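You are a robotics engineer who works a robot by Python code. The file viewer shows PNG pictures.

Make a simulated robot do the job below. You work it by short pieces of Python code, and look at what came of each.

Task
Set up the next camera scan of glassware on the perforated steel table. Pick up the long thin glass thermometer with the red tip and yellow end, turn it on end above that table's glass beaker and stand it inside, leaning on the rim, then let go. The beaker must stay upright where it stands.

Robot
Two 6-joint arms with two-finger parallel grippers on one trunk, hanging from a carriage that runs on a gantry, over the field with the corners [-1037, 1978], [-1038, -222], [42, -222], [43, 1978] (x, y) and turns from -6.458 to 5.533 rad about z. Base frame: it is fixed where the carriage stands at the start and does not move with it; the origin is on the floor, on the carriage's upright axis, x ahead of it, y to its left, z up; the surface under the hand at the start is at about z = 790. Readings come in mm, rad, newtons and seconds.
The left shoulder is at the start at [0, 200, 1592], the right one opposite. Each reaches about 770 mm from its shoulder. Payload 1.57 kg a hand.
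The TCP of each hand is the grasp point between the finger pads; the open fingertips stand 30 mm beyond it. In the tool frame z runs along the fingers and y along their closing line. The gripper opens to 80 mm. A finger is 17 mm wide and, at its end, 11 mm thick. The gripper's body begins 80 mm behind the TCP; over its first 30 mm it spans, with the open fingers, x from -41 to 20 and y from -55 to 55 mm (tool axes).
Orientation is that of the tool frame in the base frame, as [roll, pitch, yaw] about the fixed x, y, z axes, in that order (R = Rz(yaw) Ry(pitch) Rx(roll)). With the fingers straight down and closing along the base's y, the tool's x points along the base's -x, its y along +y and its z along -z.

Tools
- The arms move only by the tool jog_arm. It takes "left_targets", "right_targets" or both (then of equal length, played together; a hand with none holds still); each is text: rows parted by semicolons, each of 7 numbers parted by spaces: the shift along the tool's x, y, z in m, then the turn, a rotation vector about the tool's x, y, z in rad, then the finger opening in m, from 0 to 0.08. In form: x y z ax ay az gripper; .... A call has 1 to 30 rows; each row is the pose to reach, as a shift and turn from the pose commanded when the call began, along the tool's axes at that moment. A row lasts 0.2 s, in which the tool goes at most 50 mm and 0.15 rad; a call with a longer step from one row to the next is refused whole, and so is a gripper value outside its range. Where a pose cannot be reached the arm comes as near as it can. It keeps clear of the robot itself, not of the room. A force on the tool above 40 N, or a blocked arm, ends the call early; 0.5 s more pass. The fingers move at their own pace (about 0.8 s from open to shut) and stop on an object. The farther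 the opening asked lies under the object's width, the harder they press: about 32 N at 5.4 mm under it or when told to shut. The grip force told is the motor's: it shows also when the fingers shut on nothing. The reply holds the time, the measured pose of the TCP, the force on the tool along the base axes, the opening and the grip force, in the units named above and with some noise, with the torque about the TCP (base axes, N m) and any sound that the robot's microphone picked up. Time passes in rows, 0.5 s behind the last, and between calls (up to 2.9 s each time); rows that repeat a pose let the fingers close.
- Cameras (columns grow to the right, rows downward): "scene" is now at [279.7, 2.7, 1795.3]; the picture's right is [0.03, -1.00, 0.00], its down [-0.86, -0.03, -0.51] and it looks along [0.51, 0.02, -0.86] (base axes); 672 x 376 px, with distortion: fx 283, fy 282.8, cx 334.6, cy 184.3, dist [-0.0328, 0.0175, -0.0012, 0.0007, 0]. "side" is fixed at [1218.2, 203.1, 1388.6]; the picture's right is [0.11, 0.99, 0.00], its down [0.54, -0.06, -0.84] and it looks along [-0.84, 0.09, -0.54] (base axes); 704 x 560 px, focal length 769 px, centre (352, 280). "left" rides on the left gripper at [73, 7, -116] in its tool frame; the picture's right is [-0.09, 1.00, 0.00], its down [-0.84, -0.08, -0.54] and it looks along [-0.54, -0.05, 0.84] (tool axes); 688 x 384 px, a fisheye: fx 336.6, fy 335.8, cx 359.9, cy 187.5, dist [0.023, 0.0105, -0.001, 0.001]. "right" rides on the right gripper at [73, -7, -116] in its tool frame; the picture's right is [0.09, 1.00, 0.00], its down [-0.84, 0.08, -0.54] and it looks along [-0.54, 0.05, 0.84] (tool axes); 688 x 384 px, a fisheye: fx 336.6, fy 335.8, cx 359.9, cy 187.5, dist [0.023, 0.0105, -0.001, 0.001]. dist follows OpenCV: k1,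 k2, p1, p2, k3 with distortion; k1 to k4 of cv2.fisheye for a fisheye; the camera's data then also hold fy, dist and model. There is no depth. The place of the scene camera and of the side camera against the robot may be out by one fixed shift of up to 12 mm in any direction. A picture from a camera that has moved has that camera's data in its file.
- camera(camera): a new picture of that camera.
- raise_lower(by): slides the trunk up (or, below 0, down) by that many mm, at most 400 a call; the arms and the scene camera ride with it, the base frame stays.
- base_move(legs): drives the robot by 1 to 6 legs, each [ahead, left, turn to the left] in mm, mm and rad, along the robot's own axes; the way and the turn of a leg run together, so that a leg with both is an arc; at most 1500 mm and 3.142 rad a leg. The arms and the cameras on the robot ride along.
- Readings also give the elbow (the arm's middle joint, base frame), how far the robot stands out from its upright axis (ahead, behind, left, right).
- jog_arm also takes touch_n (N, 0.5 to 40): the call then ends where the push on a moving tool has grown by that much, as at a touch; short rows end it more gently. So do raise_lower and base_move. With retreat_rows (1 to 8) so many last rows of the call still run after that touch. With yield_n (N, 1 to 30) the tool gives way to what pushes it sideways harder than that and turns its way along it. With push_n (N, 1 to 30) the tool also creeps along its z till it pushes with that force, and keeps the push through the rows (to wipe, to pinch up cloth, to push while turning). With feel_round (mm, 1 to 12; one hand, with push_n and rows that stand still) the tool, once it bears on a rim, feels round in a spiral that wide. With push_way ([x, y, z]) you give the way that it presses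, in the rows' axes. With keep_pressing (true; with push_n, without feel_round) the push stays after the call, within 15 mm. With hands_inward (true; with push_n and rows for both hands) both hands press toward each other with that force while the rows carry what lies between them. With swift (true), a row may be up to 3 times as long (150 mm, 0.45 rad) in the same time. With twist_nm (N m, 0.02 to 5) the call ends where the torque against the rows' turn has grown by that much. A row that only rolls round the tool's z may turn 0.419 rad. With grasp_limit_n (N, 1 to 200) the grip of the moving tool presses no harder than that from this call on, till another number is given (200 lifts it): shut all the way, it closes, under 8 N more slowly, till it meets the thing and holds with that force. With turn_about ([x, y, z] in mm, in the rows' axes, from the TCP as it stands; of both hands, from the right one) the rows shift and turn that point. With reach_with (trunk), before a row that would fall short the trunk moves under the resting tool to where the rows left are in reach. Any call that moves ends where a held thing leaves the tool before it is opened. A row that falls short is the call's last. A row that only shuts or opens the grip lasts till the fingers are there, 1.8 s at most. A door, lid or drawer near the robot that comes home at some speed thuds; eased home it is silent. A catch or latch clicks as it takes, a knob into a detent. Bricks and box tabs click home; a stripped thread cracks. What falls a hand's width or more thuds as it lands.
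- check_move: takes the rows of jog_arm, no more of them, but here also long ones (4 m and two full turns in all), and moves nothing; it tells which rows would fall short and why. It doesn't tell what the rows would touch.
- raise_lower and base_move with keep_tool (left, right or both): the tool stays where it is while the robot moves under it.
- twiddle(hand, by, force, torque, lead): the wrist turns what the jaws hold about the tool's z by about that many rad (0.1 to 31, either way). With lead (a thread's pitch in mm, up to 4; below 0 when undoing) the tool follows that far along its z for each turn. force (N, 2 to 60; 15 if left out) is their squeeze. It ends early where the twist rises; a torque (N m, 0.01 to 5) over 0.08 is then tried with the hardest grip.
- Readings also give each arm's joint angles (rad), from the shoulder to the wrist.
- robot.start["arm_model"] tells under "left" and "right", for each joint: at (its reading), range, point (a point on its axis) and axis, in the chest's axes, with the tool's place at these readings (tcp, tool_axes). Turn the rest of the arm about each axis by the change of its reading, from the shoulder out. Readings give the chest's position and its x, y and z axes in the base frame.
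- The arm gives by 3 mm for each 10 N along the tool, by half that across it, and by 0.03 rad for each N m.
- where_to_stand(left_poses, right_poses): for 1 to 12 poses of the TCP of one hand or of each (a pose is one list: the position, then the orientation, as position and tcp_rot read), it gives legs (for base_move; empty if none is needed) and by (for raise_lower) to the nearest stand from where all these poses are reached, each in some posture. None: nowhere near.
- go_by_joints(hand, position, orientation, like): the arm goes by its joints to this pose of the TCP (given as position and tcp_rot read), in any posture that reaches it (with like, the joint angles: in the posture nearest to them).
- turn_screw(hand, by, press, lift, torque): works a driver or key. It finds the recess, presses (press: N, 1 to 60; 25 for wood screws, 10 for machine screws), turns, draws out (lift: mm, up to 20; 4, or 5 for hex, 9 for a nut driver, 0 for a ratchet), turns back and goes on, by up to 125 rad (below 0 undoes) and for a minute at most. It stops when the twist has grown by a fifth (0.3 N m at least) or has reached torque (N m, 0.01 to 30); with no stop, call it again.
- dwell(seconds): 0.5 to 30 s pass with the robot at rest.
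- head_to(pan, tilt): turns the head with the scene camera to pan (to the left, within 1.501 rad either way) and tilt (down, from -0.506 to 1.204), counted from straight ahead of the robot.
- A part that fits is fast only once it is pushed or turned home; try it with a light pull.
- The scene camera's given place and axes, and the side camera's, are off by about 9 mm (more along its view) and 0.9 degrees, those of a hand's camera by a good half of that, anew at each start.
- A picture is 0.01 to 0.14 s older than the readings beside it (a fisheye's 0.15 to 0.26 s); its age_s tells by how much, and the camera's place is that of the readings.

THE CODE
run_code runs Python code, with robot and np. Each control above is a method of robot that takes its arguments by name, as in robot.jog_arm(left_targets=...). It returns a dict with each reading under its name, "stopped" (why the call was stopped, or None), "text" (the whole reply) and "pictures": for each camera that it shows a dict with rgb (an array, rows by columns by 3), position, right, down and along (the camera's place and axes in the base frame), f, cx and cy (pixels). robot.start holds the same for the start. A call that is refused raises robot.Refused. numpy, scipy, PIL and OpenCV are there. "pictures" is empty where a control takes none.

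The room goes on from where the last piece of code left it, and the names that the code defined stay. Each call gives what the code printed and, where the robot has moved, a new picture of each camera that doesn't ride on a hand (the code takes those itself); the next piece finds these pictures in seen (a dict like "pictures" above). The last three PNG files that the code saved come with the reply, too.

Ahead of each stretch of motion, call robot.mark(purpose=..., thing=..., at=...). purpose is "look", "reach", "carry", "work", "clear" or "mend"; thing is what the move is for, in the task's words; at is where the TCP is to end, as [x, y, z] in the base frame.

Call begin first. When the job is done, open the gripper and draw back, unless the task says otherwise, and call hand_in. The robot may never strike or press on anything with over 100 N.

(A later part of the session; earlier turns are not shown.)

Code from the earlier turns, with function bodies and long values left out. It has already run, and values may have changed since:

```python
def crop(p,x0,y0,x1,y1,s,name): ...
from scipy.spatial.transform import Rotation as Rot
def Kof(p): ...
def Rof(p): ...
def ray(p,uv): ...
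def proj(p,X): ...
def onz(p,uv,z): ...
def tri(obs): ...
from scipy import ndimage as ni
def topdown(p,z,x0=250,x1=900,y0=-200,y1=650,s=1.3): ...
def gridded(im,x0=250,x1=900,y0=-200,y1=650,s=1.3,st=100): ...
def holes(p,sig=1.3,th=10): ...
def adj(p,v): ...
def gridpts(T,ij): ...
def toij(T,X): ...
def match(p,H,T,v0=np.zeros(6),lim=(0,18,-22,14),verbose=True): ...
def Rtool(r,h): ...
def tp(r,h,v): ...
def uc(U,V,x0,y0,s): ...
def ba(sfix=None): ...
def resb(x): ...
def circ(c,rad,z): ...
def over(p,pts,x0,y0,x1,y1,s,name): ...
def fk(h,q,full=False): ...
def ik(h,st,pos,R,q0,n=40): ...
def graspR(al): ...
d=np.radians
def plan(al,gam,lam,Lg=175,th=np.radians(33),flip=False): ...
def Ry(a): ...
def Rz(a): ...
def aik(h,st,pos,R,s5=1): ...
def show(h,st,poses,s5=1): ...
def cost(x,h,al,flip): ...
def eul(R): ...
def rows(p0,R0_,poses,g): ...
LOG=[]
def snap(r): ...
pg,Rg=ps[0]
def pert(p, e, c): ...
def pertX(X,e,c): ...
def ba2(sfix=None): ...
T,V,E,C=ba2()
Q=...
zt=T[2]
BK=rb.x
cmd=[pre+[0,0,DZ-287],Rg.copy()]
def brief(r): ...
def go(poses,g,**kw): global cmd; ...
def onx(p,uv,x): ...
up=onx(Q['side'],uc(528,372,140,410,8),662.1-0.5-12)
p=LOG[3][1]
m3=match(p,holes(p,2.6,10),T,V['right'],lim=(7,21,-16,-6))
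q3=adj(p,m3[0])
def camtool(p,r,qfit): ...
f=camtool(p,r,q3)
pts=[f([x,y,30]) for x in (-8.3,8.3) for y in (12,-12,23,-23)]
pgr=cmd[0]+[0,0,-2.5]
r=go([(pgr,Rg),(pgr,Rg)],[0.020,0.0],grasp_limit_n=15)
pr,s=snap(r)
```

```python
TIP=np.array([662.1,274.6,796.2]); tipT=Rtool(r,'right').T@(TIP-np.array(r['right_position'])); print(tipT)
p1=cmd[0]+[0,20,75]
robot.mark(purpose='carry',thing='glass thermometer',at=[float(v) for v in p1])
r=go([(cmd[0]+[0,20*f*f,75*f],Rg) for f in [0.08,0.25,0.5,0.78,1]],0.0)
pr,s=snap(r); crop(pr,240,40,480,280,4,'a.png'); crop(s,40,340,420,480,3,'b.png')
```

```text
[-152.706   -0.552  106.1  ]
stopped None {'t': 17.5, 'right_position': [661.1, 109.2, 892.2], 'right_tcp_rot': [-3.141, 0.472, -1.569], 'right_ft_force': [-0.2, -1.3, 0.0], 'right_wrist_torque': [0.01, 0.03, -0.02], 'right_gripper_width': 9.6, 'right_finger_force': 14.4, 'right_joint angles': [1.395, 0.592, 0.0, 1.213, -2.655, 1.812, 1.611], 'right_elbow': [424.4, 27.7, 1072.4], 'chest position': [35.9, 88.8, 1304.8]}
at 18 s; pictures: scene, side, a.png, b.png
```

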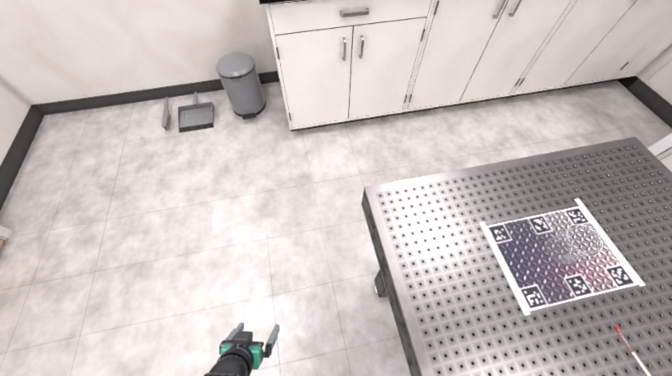

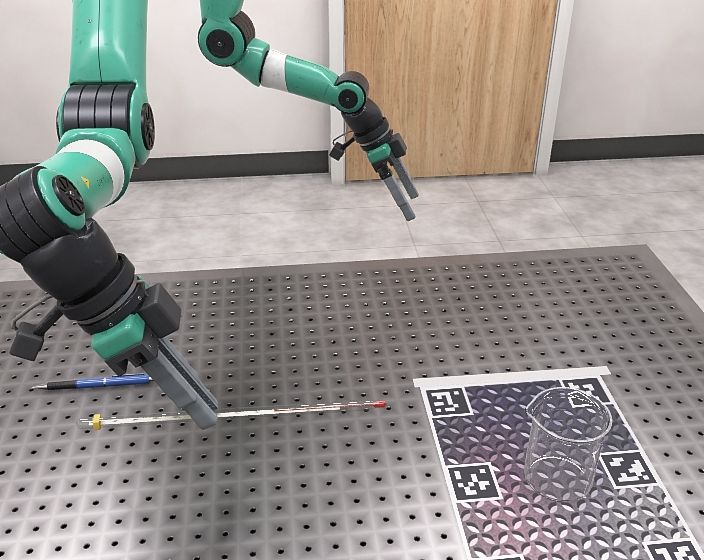

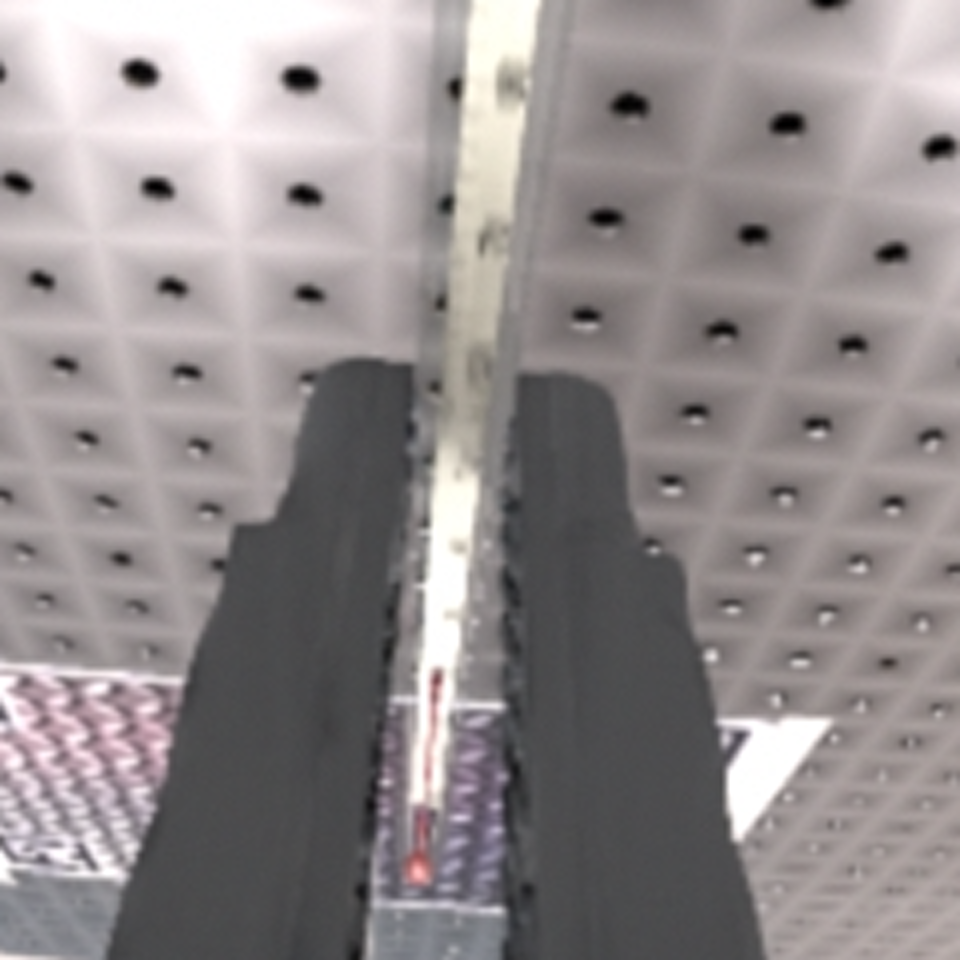

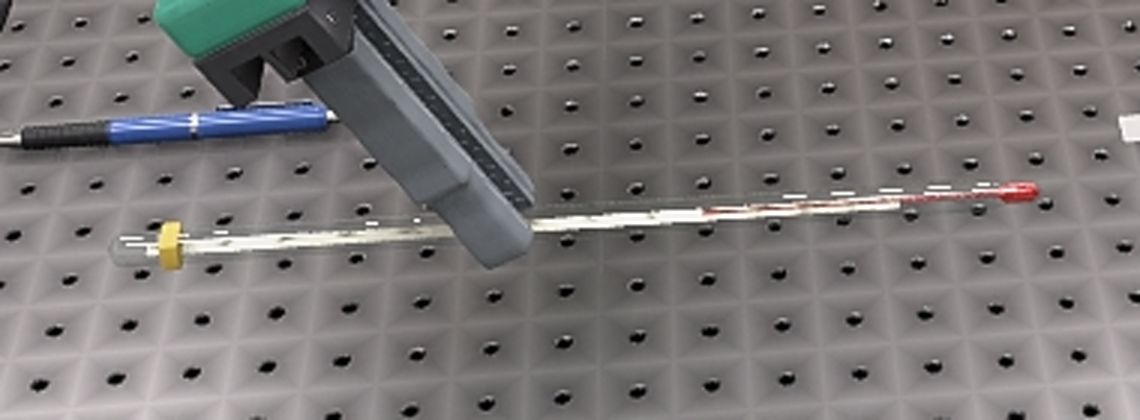

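```python
t1=onx(Q['side'],uc(1041,191,40,340,3),661.5); y1=onx(Q['side'],uc(171,246,40,340,3),661.5); print(t1,y1,tp(r,'right',tipT))
dT=Rtool(r,'right').T@(t1-y1); dT/=np.linalg.norm(dT)
tipT=Rtool(r,'right').T@(t1-np.array(r['right_position'])); print(dT,tipT)
GAM=d(76)
def Rvert(dT,gam):
    # tool orientation with the rod straight down and the fingers heading gam
    a=dT/np.linalg.norm(dT); b=np.array([0,0,1.])-a*a[2]; b/=np.linalg.norm(b)
    A=np.array([0,0,-1.]); B=np.array([np.cos(gam),np.sin(gam),0])
    return np.c_[A,B,np.cross(A,B)]@np.c_[a,b,np.cross(a,b)].T
Rv=Rvert(dT,GAM); cB=np.array([BK[0],BK[1],0]); zrim=zt+BK[2]+1
pv=cB+[0,0,zrim+30]-Rv@tipT
ST=[35.9,88.8,1304.8,1.3208]
rv=Rot.from_matrix(Rv@cmd[1].T).as_rotvec(); print(rv,np.linalg.norm(rv))
N=27
w=np.minimum(1,np.minimum(np.arange(1,N+1)/3,np.arange(N,0,-1)/4)); ss=np.cumsum(w)/w.sum()
path=[]
for s_ in ss:
    p=cmd[0]+(pv-cmd[0])*np.array([s_,s_,1-(1-s_)**1.8]); R=Rot.from_rotvec(rv*s_).as_matrix()@cmd[1]; path.append((p,R))
    q,D,e,wc=aik('right',ST,p,R); print(p.round(0),'tip',(p+R@tipT).round(0),'end',(p+R@(tipT-dT*297)).round(0),q.round(2),round(D))
print(robot.check_move(right_targets=rows(cmd[0],cmd[1],path,0.0))['text'])
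```

```text
[661.5   295.059 864.695] [661.5    17.339 869.513] [661.384 293.45  867.131]
[-0.883 -0.002  0.47 ] [-153.03    -0.669  109.002]
[-0.255 -2.072  2.111] 2.969103880690742
[661. 115. 898.] tip [657. 301. 870.] end [665.   4. 876.] [ 1.38  0.58  1.25 -2.66  1.82  1.6 ] 477
[662. 124. 908.] tip [650. 309. 878.] end [674.  14. 887.] [ 1.36  0.57  1.32 -2.66  1.83  1.57] 468
[664. 138. 922.] tip [638. 321. 888.] end [687.  28. 904.] [ 1.32  0.55  1.4  -2.66  1.85  1.51] 456
[666. 151. 936.] tip [627. 331. 897.] end [699.  44. 921.] [ 1.29  0.55  1.48 -2.67  1.85  1.46] 445
[668. 165. 949.] tip [617. 340. 905.] end [711.  61. 939.] [ 1.26  0.54  1.54 -2.68  1.85  1.39] 435
[669. 178. 961.] tip [608. 348. 911.] end [722.  78. 956.] [ 1.23  0.54  1.6  -2.68  1.85  1.33] 426
[671. 192. 973.] tip [600. 355. 915.] end [733.  96. 974.] [ 1.2   0.53  1.64 -2.69  1.84  1.25] 419
[673. 205. 985.] tip [593. 362. 919.] end [742. 116. 992.] [ 1.17  0.54  1.68 -2.69  1.82  1.18] 412
[674. 218. 996.] tip [587. 367. 921.] end [ 750.  135. 1010.] [ 1.14  0.54  1.71 -2.69  1.81  1.1 ] 407
[ 676.  232. 1006.] tip [583. 372. 923.] end [ 757.  156. 1028.] [ 1.11  0.54  1.73 -2.69  1.79  1.02] 403
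[ 678.  245. 1016.] tip [581. 376. 923.] end [ 763.  177. 1046.] [ 1.09  0.55  1.75 -2.69  1.76  0.93] 400
[ 679.  259. 1026.] tip [580. 380. 923.] end [ 767.  198. 1064.] [ 1.06  0.55  1.76 -2.69  1.73  0.84] 398
[ 681.  272. 1035.] tip [581. 384. 922.] end [ 770.  219. 1081.] [ 1.04  0.56  1.76 -2.68  1.7   0.75] 397
[ 683.  286. 1043.] tip [583. 388. 921.] end [ 772.  241. 1097.] [ 1.02  0.57  1.76 -2.67  1.67  0.65] 398
[ 685.  299. 1051.] tip [587. 391. 919.] end [ 772.  263. 1113.] [ 1.    0.58  1.75 -2.66  1.63  0.55] 400
[ 686.  313. 1058.] tip [593. 395. 918.] end [ 771.  284. 1128.] [ 0.98  0.59  1.73 -2.65  1.59  0.45] 403
[ 688.  326. 1065.] tip [600. 399. 916.] end [ 769.  306. 1142.] [ 0.97  0.6   1.71 -2.63  1.56  0.34] 407
[ 690.  339. 1071.] tip [609. 404. 914.] end [ 765.  327. 1154.] [ 0.95  0.62  1.68 -2.61  1.52  0.22] 412
[ 691.  353. 1076.] tip [619. 409. 912.] end [ 760.  347. 1166.] [ 0.94  0.63  1.64 -2.58  1.48  0.1 ] 419
[ 693.  366. 1081.] tip [630. 415. 911.] end [ 754.  367. 1176.] [ 0.93  0.66  1.6  -2.55  1.44 -0.02] 426
[ 695.  380. 1085.] tip [643. 421. 910.] end [ 747.  387. 1185.] [ 0.92  0.68  1.55 -2.52  1.41 -0.15] 434
[ 696.  393. 1089.] tip [656. 429. 909.] end [ 740.  405. 1193.] [ 0.9   0.71  1.48 -2.49  1.37 -0.28] 444
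[ 698.  407. 1092.] tip [670. 438. 908.] end [ 731.  423. 1199.] [ 0.89  0.74  1.41 -2.45  1.34 -0.42] 454
[ 700.  420. 1093.] tip [685. 447. 908.] end [ 722.  440. 1203.] [ 0.88  0.77  1.33 -2.41  1.31 -0.57] 466
[ 701.  430. 1094.] tip [696. 455. 908.] end [ 715.  452. 1205.] [ 0.87  0.8   1.27 -2.38  1.29 -0.69] 475
[ 702.  437. 1095.] tip [704. 461. 908.] end [ 710.  460. 1205.] [ 0.87  0.83  1.22 -2.36  1.27 -0.77] 481
[ 702.  440. 1095.] tip [708. 464. 909.] end [ 708.  464. 1206.] [ 0.87  0.84  1.19 -2.35  1.26 -0.81] 485
every row is in reach
at 18 s; pictures: scene, side
```

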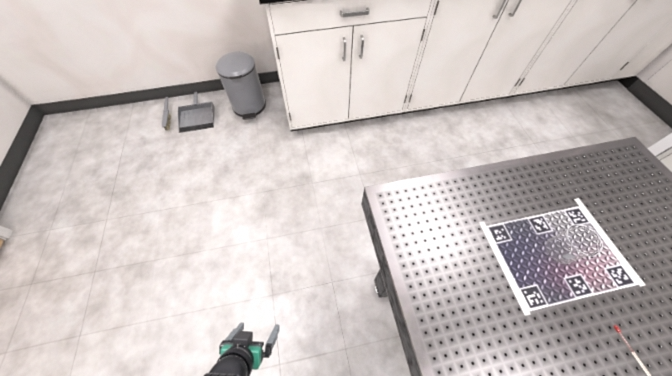

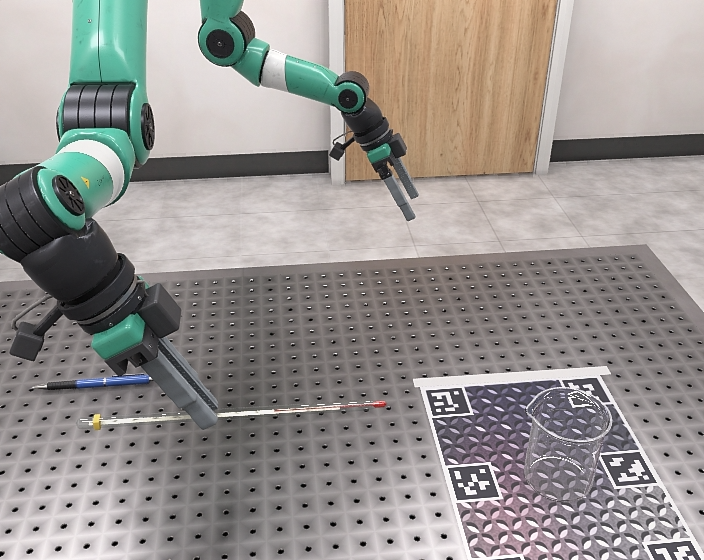

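```python
robot.mark(purpose='carry',thing='glass thermometer',at=[float(v) for v in pv])
r=go(path,0.0)
pr,s=snap(r); crop(pr,0,0,688,384,2,'a.png'); crop(s,490,300,680,520,5,'b.png'); crop(pr,280,200,420,330,8,'c.png')
```

```text
stopped None {'t': 23.4, 'right_position': [701.3, 440.9, 1094.7], 'right_tcp_rot': [3.138, -1.086, 1.325], 'right_ft_force': [-0.2, -0.7, 0.0], 'right_wrist_torque': [0.0, 0.0, -0.01], 'right_gripper_width': 9.6, 'right_finger_force': 15.0, 'right_joint angles': [0.864, 0.833, 0.0, 1.199, -2.356, 1.26, -0.799], 'right_elbow': [449.4, 148.0, 1124.6], 'chest position': [35.9, 88.9, 1304.8]}
at 23 s; pictures: scene, side, a.png, b.png, c.png
```

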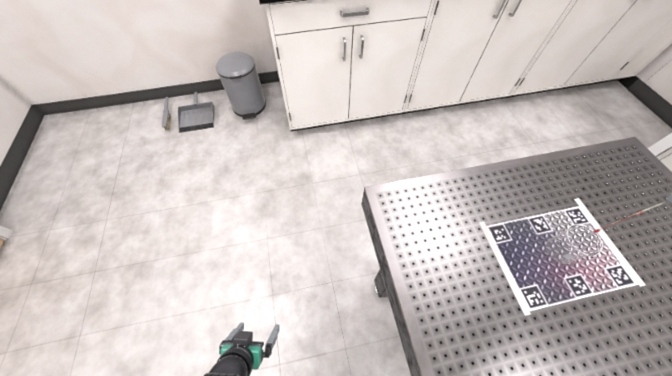

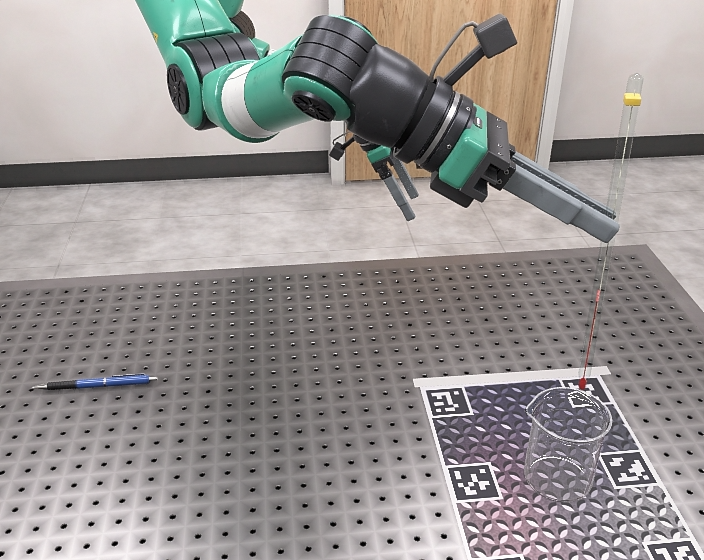

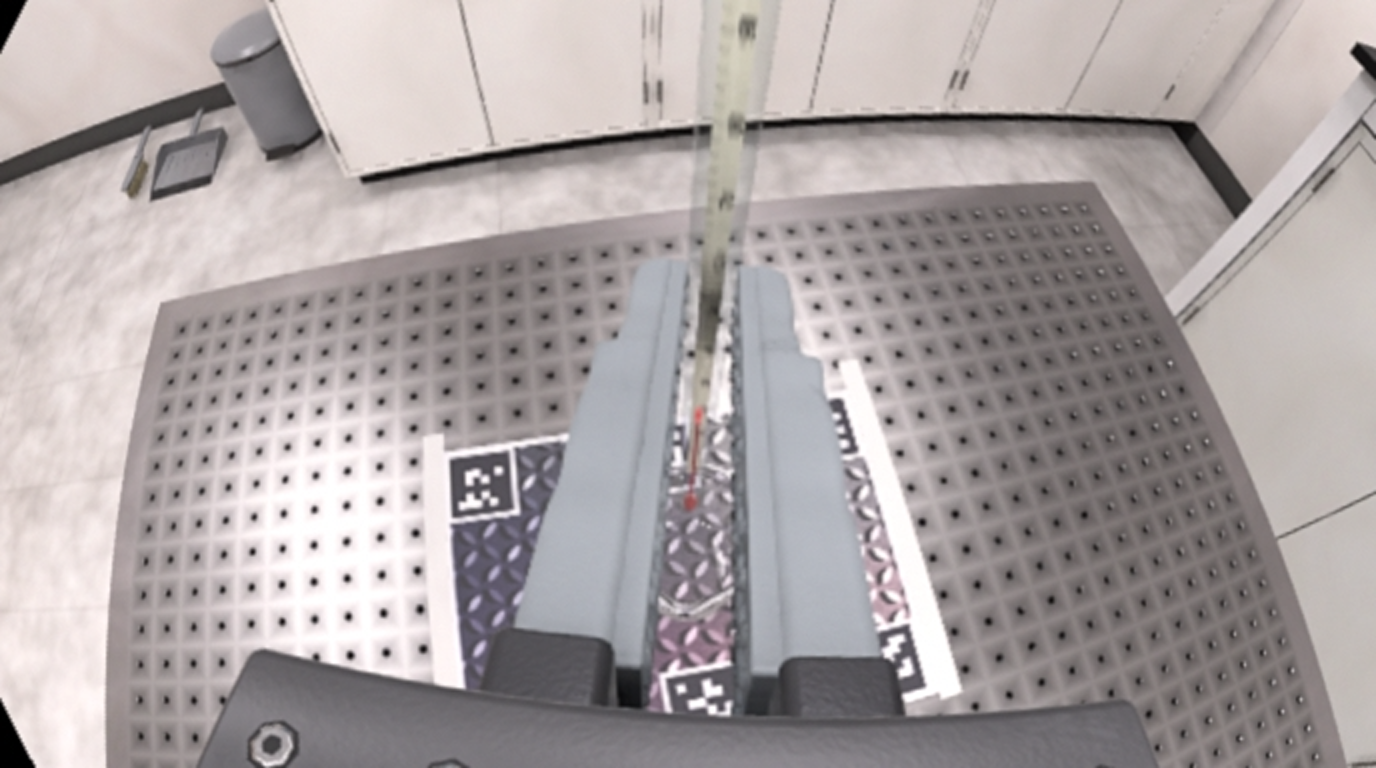

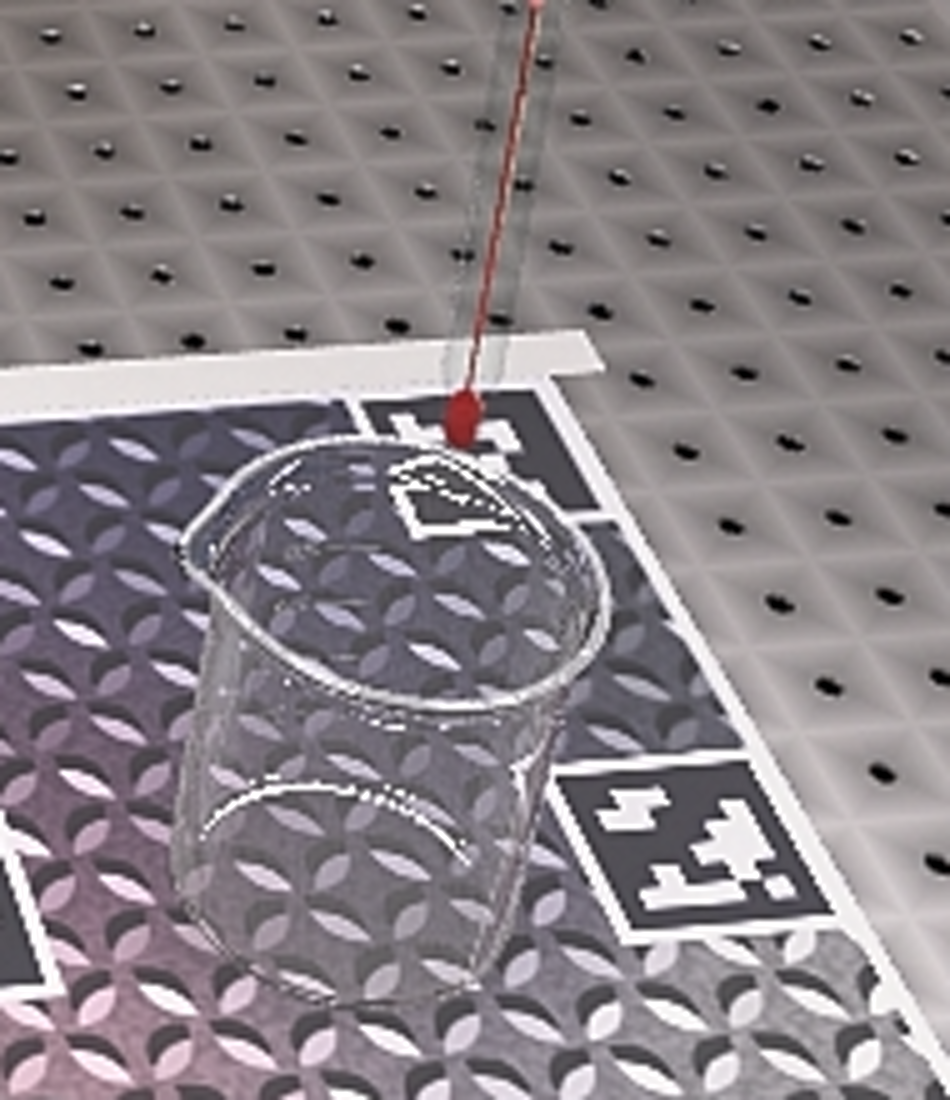

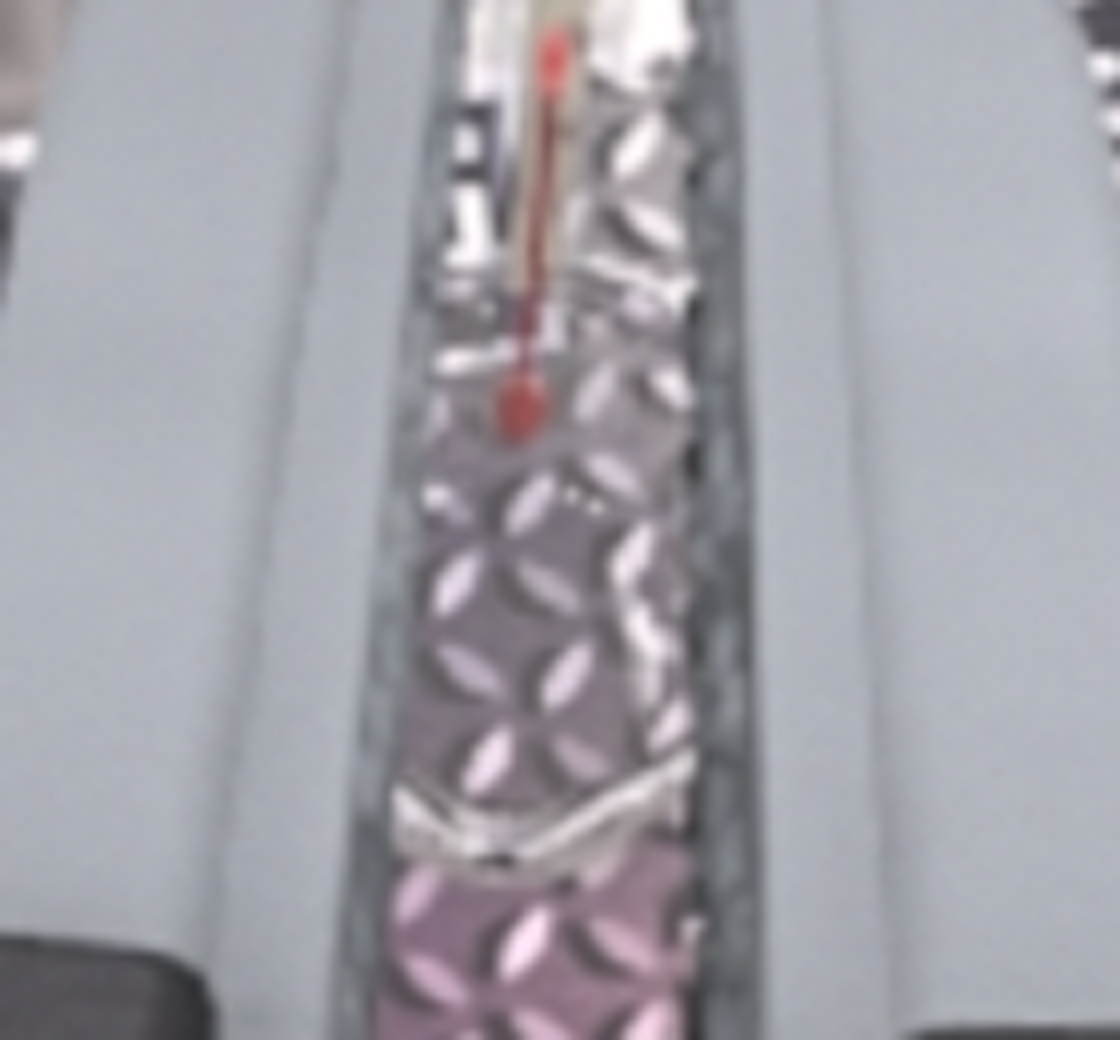

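```python
def fitcam(p,c,sg,th,lim):
    m=match(p,holes(p,sg,th),T,V[c],lim=lim); return adj(p,m[0])
def redblob(p,X,rad=9):
    u,v=proj(p,X)[0]; u=int(round(u));v=int(round(v)); im=p['rgb'][v-rad:v+rad+1,u-rad:u+rad+1].astype(float)
    w=ni.gaussian_filter(im[...,0]-(im[...,1]+im[...,2])/2,0.8); w=np.maximum(0,w-0.55*w.max())
    cy,cx=ni.center_of_mass(w); return np.array([u-rad+cx,v-rad+cy])
qh=fitcam(pr,'right',1.4,10,(0,30,-3,20))
sc=robot.camera(camera='scene')['pictures']['scene']; qs=fitcam(sc,'scene',1.1,6,(0,30,-6,20))
qd=adj(s,V['side'])
Xb=tp(r,'right',tipT-dT*6.3)
obs=[(q,redblob(q,Xb)) for q in (qd,qh,qs)]
print(Xb,tri(obs),[o[1] for o in obs])
print('yellow pred',proj(qd,tp(r,'right',tipT-dT*277.5)))
f=camtool(pr,r,qh); print('tcp by cam',f([0,0,0]),r['right_position'],'bulb',f(tipT-dT*6.3))
pts=np.vstack([circ(BK,BK[3],zt+BK[2]),circ(BK,BK[4],zt+3)])
over(qh,pts,280,200,420,330,8,'a.png'); over(qs,pts,530,200,630,290,10,'b.png')
```

```text
248 871 rms 0.23459834430959495 med 0.10019033752312367 [ 5.256  2.097 11.722] [-0.698 -1.003  0.445]
349 1155 rms 0.20079942633089207 med 0.06976640921638477 [ -3.388 -13.331  32.527] [ 0.698 -0.262 -0.446]
[707.137 465.311 914.805] (array([706.795, 462.949, 911.922]), [array([-6.7,  1.8]), array([-1.1,  5.2]), array([-0.7, -5.3])]) [array([582.135, 382.65 ]), array([344.876, 250.349]), array([604.689, 249.57 ])]
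yellow pred [[637.029  96.998]]
tcp by cam [ 699.738  437.393 1093.161] [701.3, 440.9, 1094.7] bulb [703.822 462.2   913.272]
at 23 s; pictures: a.png, b.png
```

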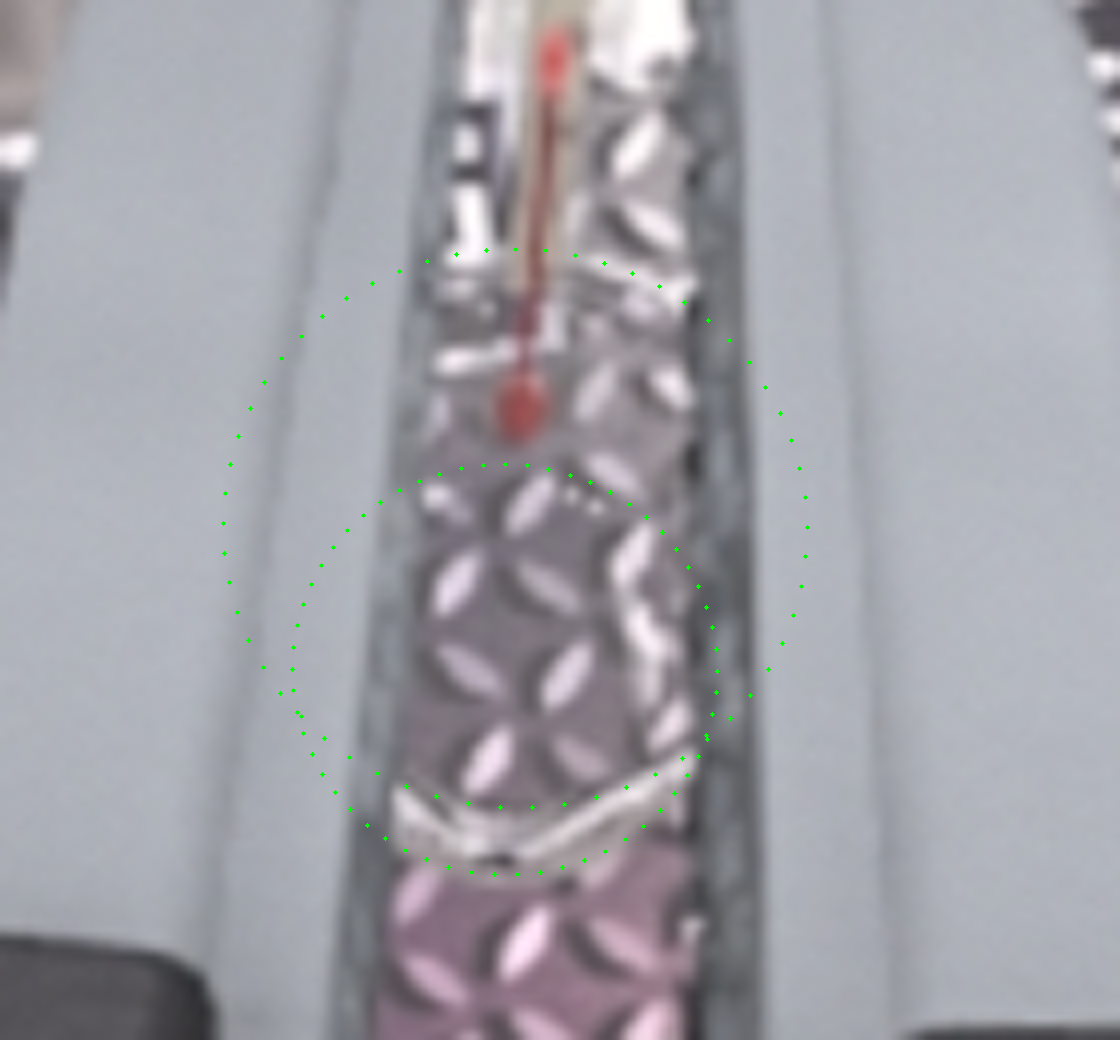

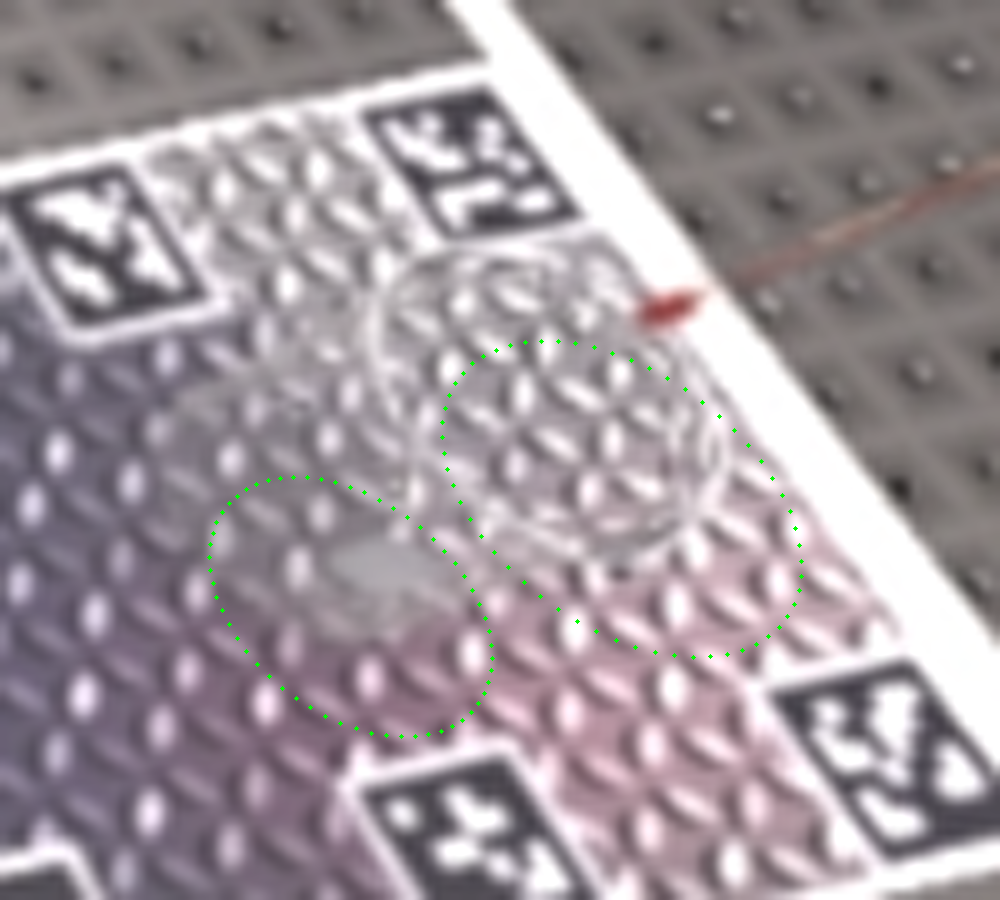

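```python
qs['position']=qs['position']+np.array([0,-T[4],0])
obs=[(q,redblob(q,Xb)) for q in (qd,qh,qs)]
print(Xb,tri(obs),tri(obs[:2]),[o[1] for o in obs])
over(qs,pts,530,200,630,290,10,'b.png')
# wall radius from the silhouettes
def raddist(p,uv):
    o,dd=ray(p,uv); n=np.array([-dd[1],dd[0]]); n/=np.linalg.norm(n); t=((BK[:2]-o[:2])@dd[:2])/(dd[:2]@dd[:2]); return round(float((o[:2]-BK[:2])@n),1),round(float(o[2]+dd[2]*t),1)
for uv in [(222,720),(238,560),(703,760),(718,600),(208,755),(702,808)]: print(raddist(Q[2],uc(*uv,260,240,10)))
for uv in [(172,860),(210,615),(562,720),(508,920)]: print(raddist(qd,uc(*uv,490,300,5)))
for uv in [(205,835),(260,795),(320,786),(400,808),(465,858)]: print([np.hypot(*(onz(qd,uc(*uv,490,300,5),z)[:2]-BK[:2])).round(1) for z in (791,793,795)])
crop(s,505,375,625,510,9,'a.png')
```

```text
[707.137 465.311 914.805] (array([708.613, 467.627, 915.11 ]), [array([-0.6,  0.1]), array([-0. , -1.1]), array([0.1, 0.2])]) (array([708.612, 467.369, 915.092]), [array([-0.8,  0.1]), array([ 0. , -0.8])]) [array([582.135, 382.65 ]), array([344.876, 250.349]), array([596.335, 230.425])]
(-33.6, 867.9)
(-34.0, 844.7)
(34.3, 866.5)
(34.7, 843.1)
(-35.0, 873.2)
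(34.7, 873.4)
(33.0, 787.4)
(33.9, 855.2)
(-33.3, 851.0)
(-32.5, 795.7)
[np.float64(27.9), np.float64(27.7), np.float64(27.5)]
[np.float64(26.9), np.float64(25.4), np.float64(24.1)]
[np.float64(27.1), np.float64(25.2), np.float64(23.2)]
[np.float64(27.1), np.float64(25.1), np.float64(23.2)]
[np.float64(28.1), np.float64(26.9), np.float64(25.8)]
at 23 s; pictures: b.png, a.png
```

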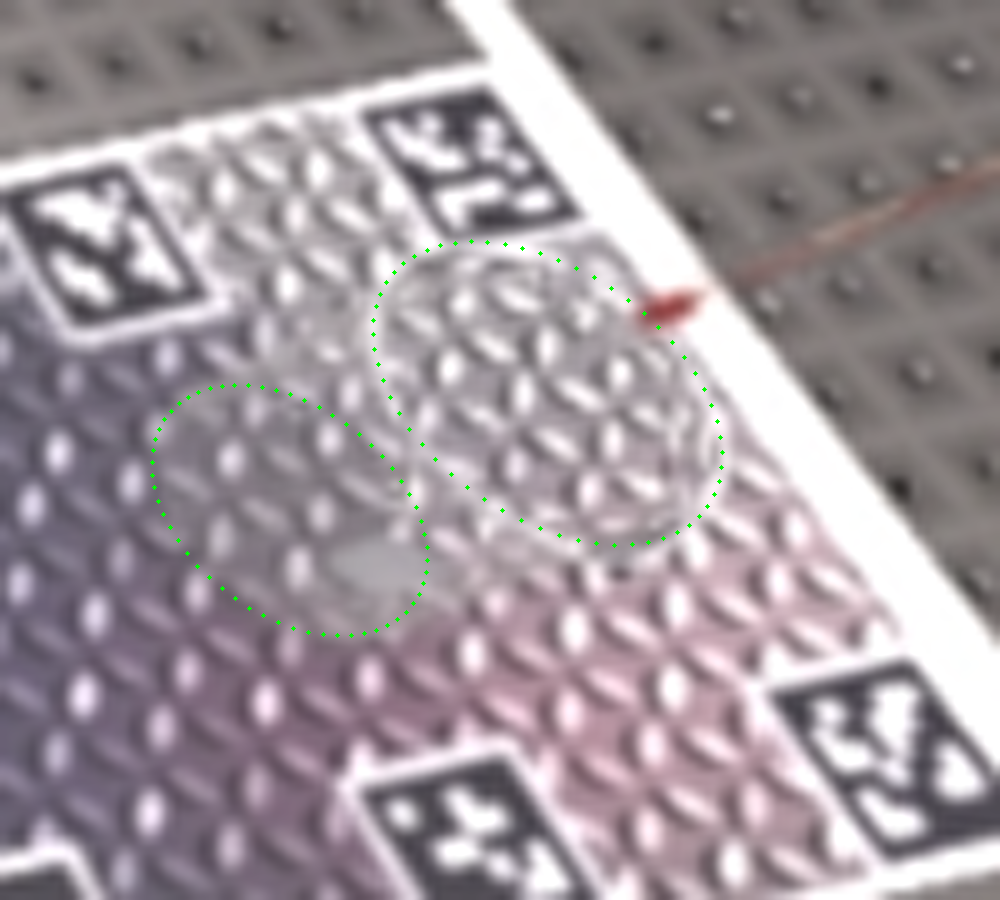

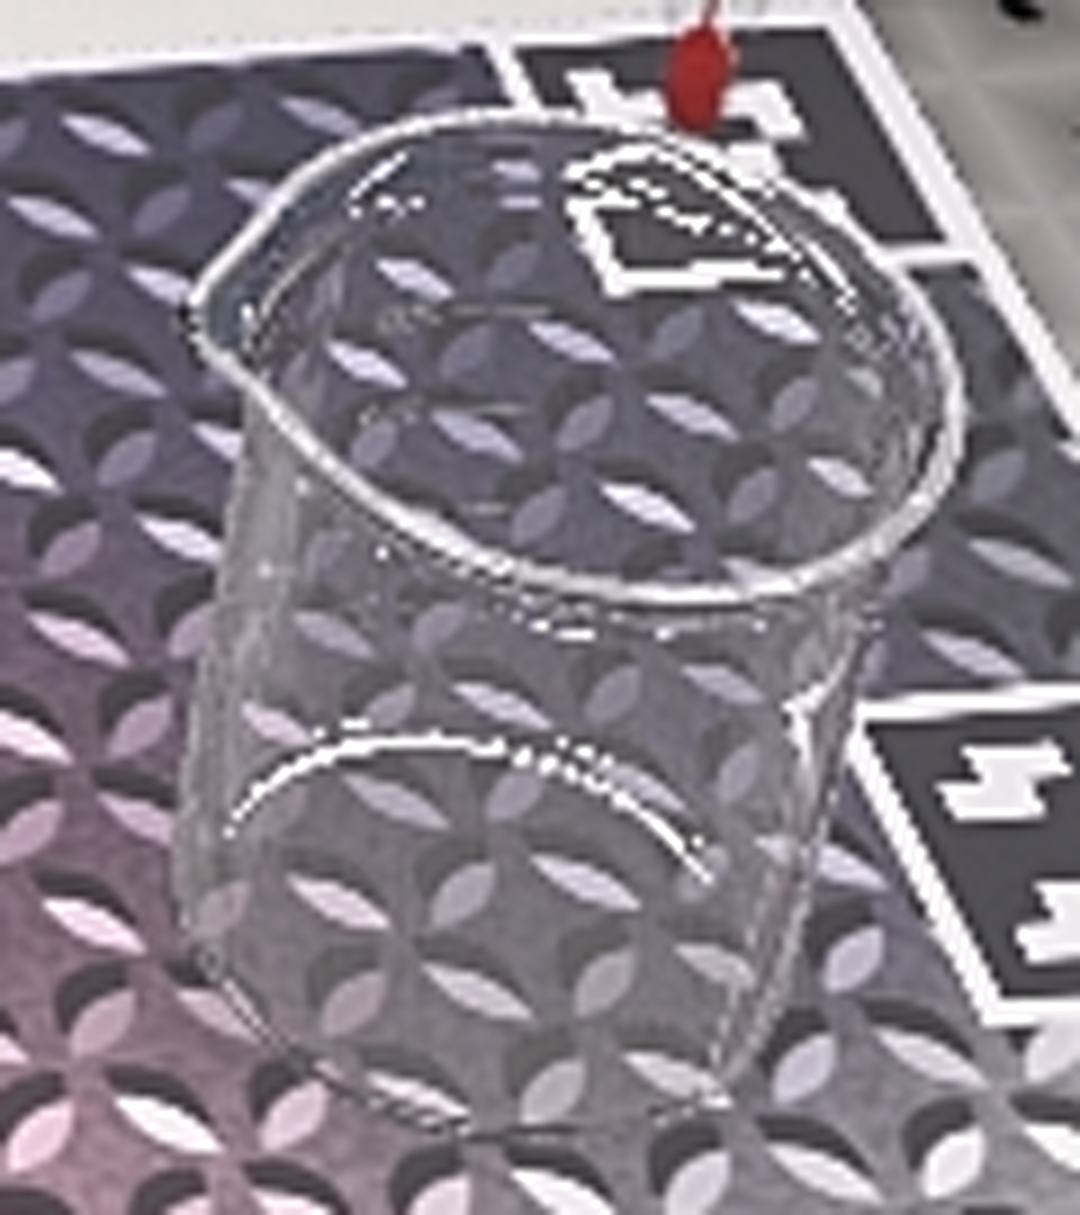

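```python
Bm=tri(obs)[0]
bT=cmd[1].T@(Bm-cmd[0]); print('bulb in commanded tool frame',bT)
LAM=GAM+np.pi/2; lv=np.array([np.cos(LAM),np.sin(LAM),0]); ax=np.cross([0,0,1],lv)
def lean(rad,z,th):
    R=Rot.from_rotvec(ax*th).as_matrix()@Rv; return (cB+lv*rad+[0,0,z]-R@bT,R)
N=15
w=np.minimum(1,np.minimum(np.arange(1,N+1)/3,np.arange(N,0,-1)/5)); ss=np.cumsum(w)/w.sum()
off=Bm-cB; off[2]=0; path=[]
for s_ in ss:
    u=np.clip((s_-0.3)/0.7,0,1)**1.5
    rad=-21.5*u; z=Bm[2]+(804.5-Bm[2])*s_; th=d(30)*u
    p,R=lean(rad,z,th); path.append((p+off*max(0,1-2*s_),R))
    q=aik('right',ST,p,R)[0]
    print(round(rad,1),round(z,1),round(np.degrees(th),1),'edge at rim %.1f'%(rad+(878.5-z)*np.tan(th)+5.3/np.cos(th)),q.round(2))
t=robot.check_move(right_targets=rows(cmd[0],cmd[1],path,0.0))['text']; print(t)
if t.startswith('every row'):
    robot.mark(purpose='carry',thing='glass thermometer',at=[float(v) for v in path[-1][0]])
    r=go(path,0.0)
    pr,s=snap(r); crop(s,480,340,640,520,6,'a.png'); crop(pr,280,170,420,310,7,'b.png')
```

```text
bulb in commanded tool frame [-145.393   -0.831  109.295]
-0.0 912.0 0.0 edge at rim 5.3 [ 0.87  0.83  1.2  -2.35  1.27 -0.81]
-0.0 905.9 0.0 edge at rim 5.3 [ 0.87  0.82  1.19 -2.35  1.25 -0.82]
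-0.0 896.7 0.0 edge at rim 5.3 [ 0.87  0.81  1.17 -2.34  1.23 -0.85]
-0.0 887.5 0.0 edge at rim 5.3 [ 0.87  0.8   1.15 -2.33  1.21 -0.87]
-0.2 878.2 0.3 edge at rim 5.1 [ 0.87  0.78  1.14 -2.33  1.19 -0.89]
-1.5 869.0 2.0 edge at rim 4.2 [ 0.86  0.75  1.16 -2.34  1.17 -0.92]
-3.3 859.8 4.6 edge at rim 3.5 [ 0.84  0.71  1.2  -2.36  1.14 -0.94]
-5.5 850.6 7.7 edge at rim 3.6 [ 0.82  0.67  1.24 -2.39  1.1  -0.97]
-8.2 841.4 11.4 edge at rim 4.7 [ 0.8   0.61  1.29 -2.42  1.06 -1.  ]
-11.1 832.2 15.5 edge at rim 7.2 [ 0.77  0.56  1.33 -2.46  1.   -1.04]
-14.3 822.9 20.0 edge at rim 11.5 [ 0.74  0.5   1.36 -2.5   0.93 -1.09]
-17.1 815.6 23.8 edge at rim 16.5 [ 0.71  0.46  1.37 -2.52  0.86 -1.13]
-19.2 810.0 26.8 edge at rim 21.4 [ 0.69  0.43  1.37 -2.54  0.8  -1.17]
-20.7 806.3 28.9 edge at rim 25.2 [ 0.68  0.41  1.37 -2.56  0.76 -1.2 ]
-21.5 804.5 30.0 edge at rim 27.3 [ 0.67  0.4   1.37 -2.56  0.74 -1.21]
every row is in reach
stopped None {'t': 26.8, 'right_position': [636.0, 452.0, 960.7], 'right_tcp_rot': [2.248, -0.874, 2.084], 'right_ft_force': [-0.1, -0.2, -0.3], 'right_wrist_torque': [-0.01, 0.01, 0.03], 'right_gripper_width': 9.6, 'right_finger_force': 14.8, 'right_joint angles': [0.67, 0.396, 0.0, 1.37, -2.557, 0.731, -1.211], 'right_elbow': [348.3, 128.0, 1038.3], 'chest position': [35.9, 88.8, 1304.8]}
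at 27 s; pictures: scene, side, a.png, b.png
```

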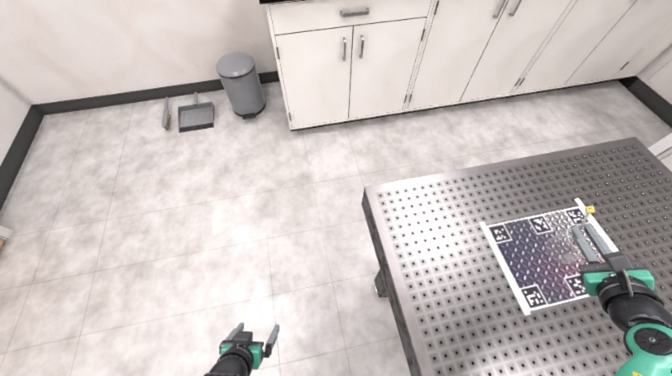

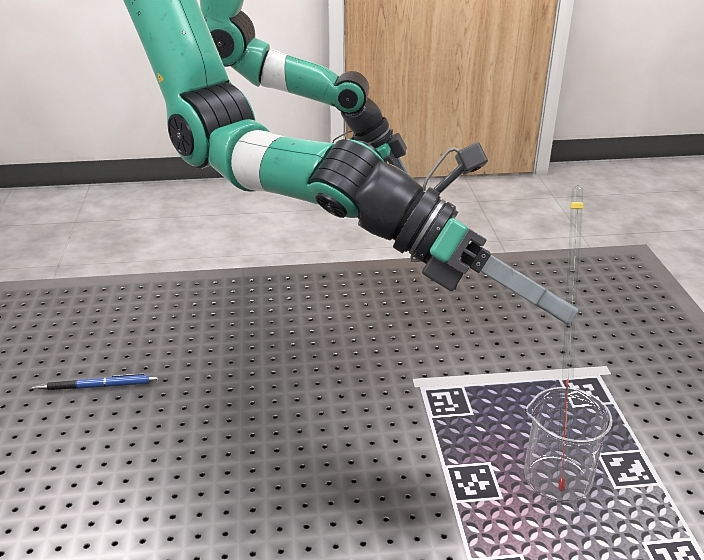

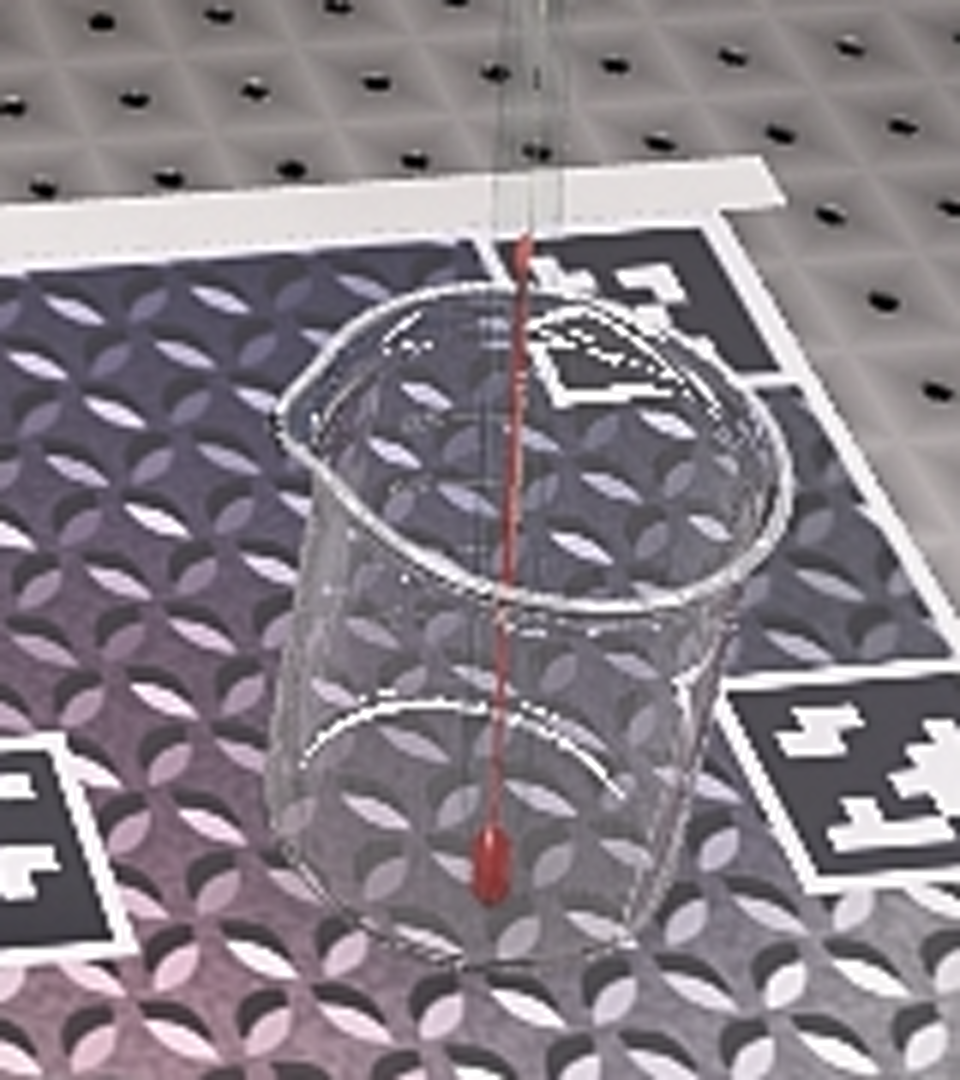

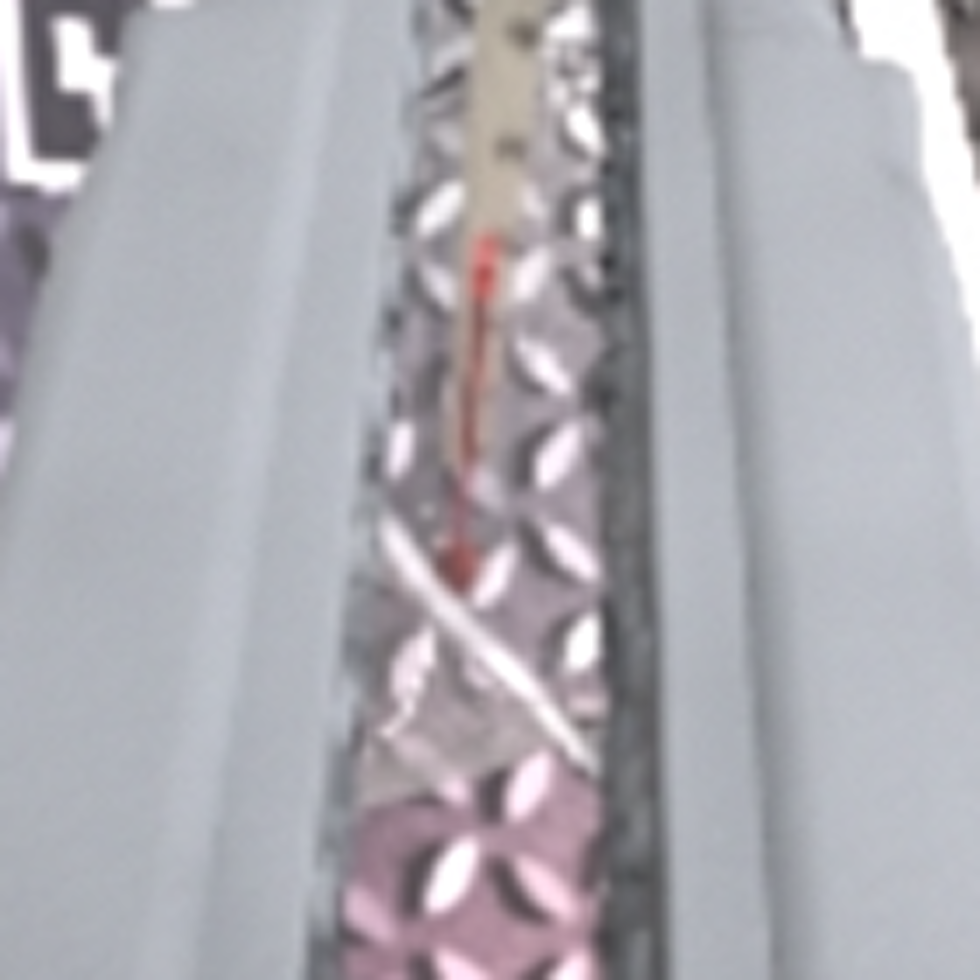

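```python
def yelblob(p,X,rad=12):
    u,v=proj(p,X)[0]; u=int(round(u));v=int(round(v)); im=p['rgb'][v-rad:v+rad+1,u-rad:u+rad+1].astype(float)
    w=ni.gaussian_filter((im[...,0]+im[...,1])/2-im[...,2],0.8); w=np.maximum(0,w-0.5*w.max())
    cy,cx=ni.center_of_mass(w); return np.array([u-rad+cx,v-rad+cy])
qh=fitcam(pr,'right',1.6,10,(0,34,-3,20)); qd=adj(s,V['side']); qs['rgb']=robot.camera(camera='scene')['pictures']['scene']['rgb']
Xb=cmd[0]+cmd[1]@bT; Xy=Xb-cmd[1]@dT*271
B,eb=tri([(q,redblob(q,Xb)) for q in (qd,qh)]); Y,ey=tri([(q,yelblob(q,Xy)) for q in (qd,qs)])
Cc,ec=tri([(qd,uc(524,235,480,340,6)),(qh,uc(487,232,280,170,7))])
def loc(X): return np.array([(X-cB)@lv,(X-cB)@ax,X[2]]).round(1)
print('bulb',loc(Xb),loc(B),eb); print('yel',loc(Xy),loc(Y),ey); print('col',loc(Cc),ec)
u=(Y-B)/np.linalg.norm(Y-B); print(np.degrees(np.arccos(u[2])),np.linalg.norm(Y-B),'axis at rim',loc(B+u*(878.5-B[2])/u[2]))
```

```text
161 754 rms 0.41763477833529966 med 0.22317187081755918 [6.453 1.031 8.937] [-0.509 -1.134  0.409]
bulb [-21.5  -0.  804.5] [-22.3  -0.6 806.1] [array([ 1. , -0.2]), array([-0.2,  1.1])]
yel [ 114.    -0.  1039.2] [ 114.3    7.9 1038.2] [array([-0.7,  0.2]), array([-0. , -0.4])]
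col [ 29.3   2.6 895. ] [array([ 1. , -0.3]), array([-0.2,  1.6])]
30.53261704330089 269.4397770641486 axis at rim [ 20.3   2.1 878.5]
at 27 s; pictures: none, as the robot has not moved
```

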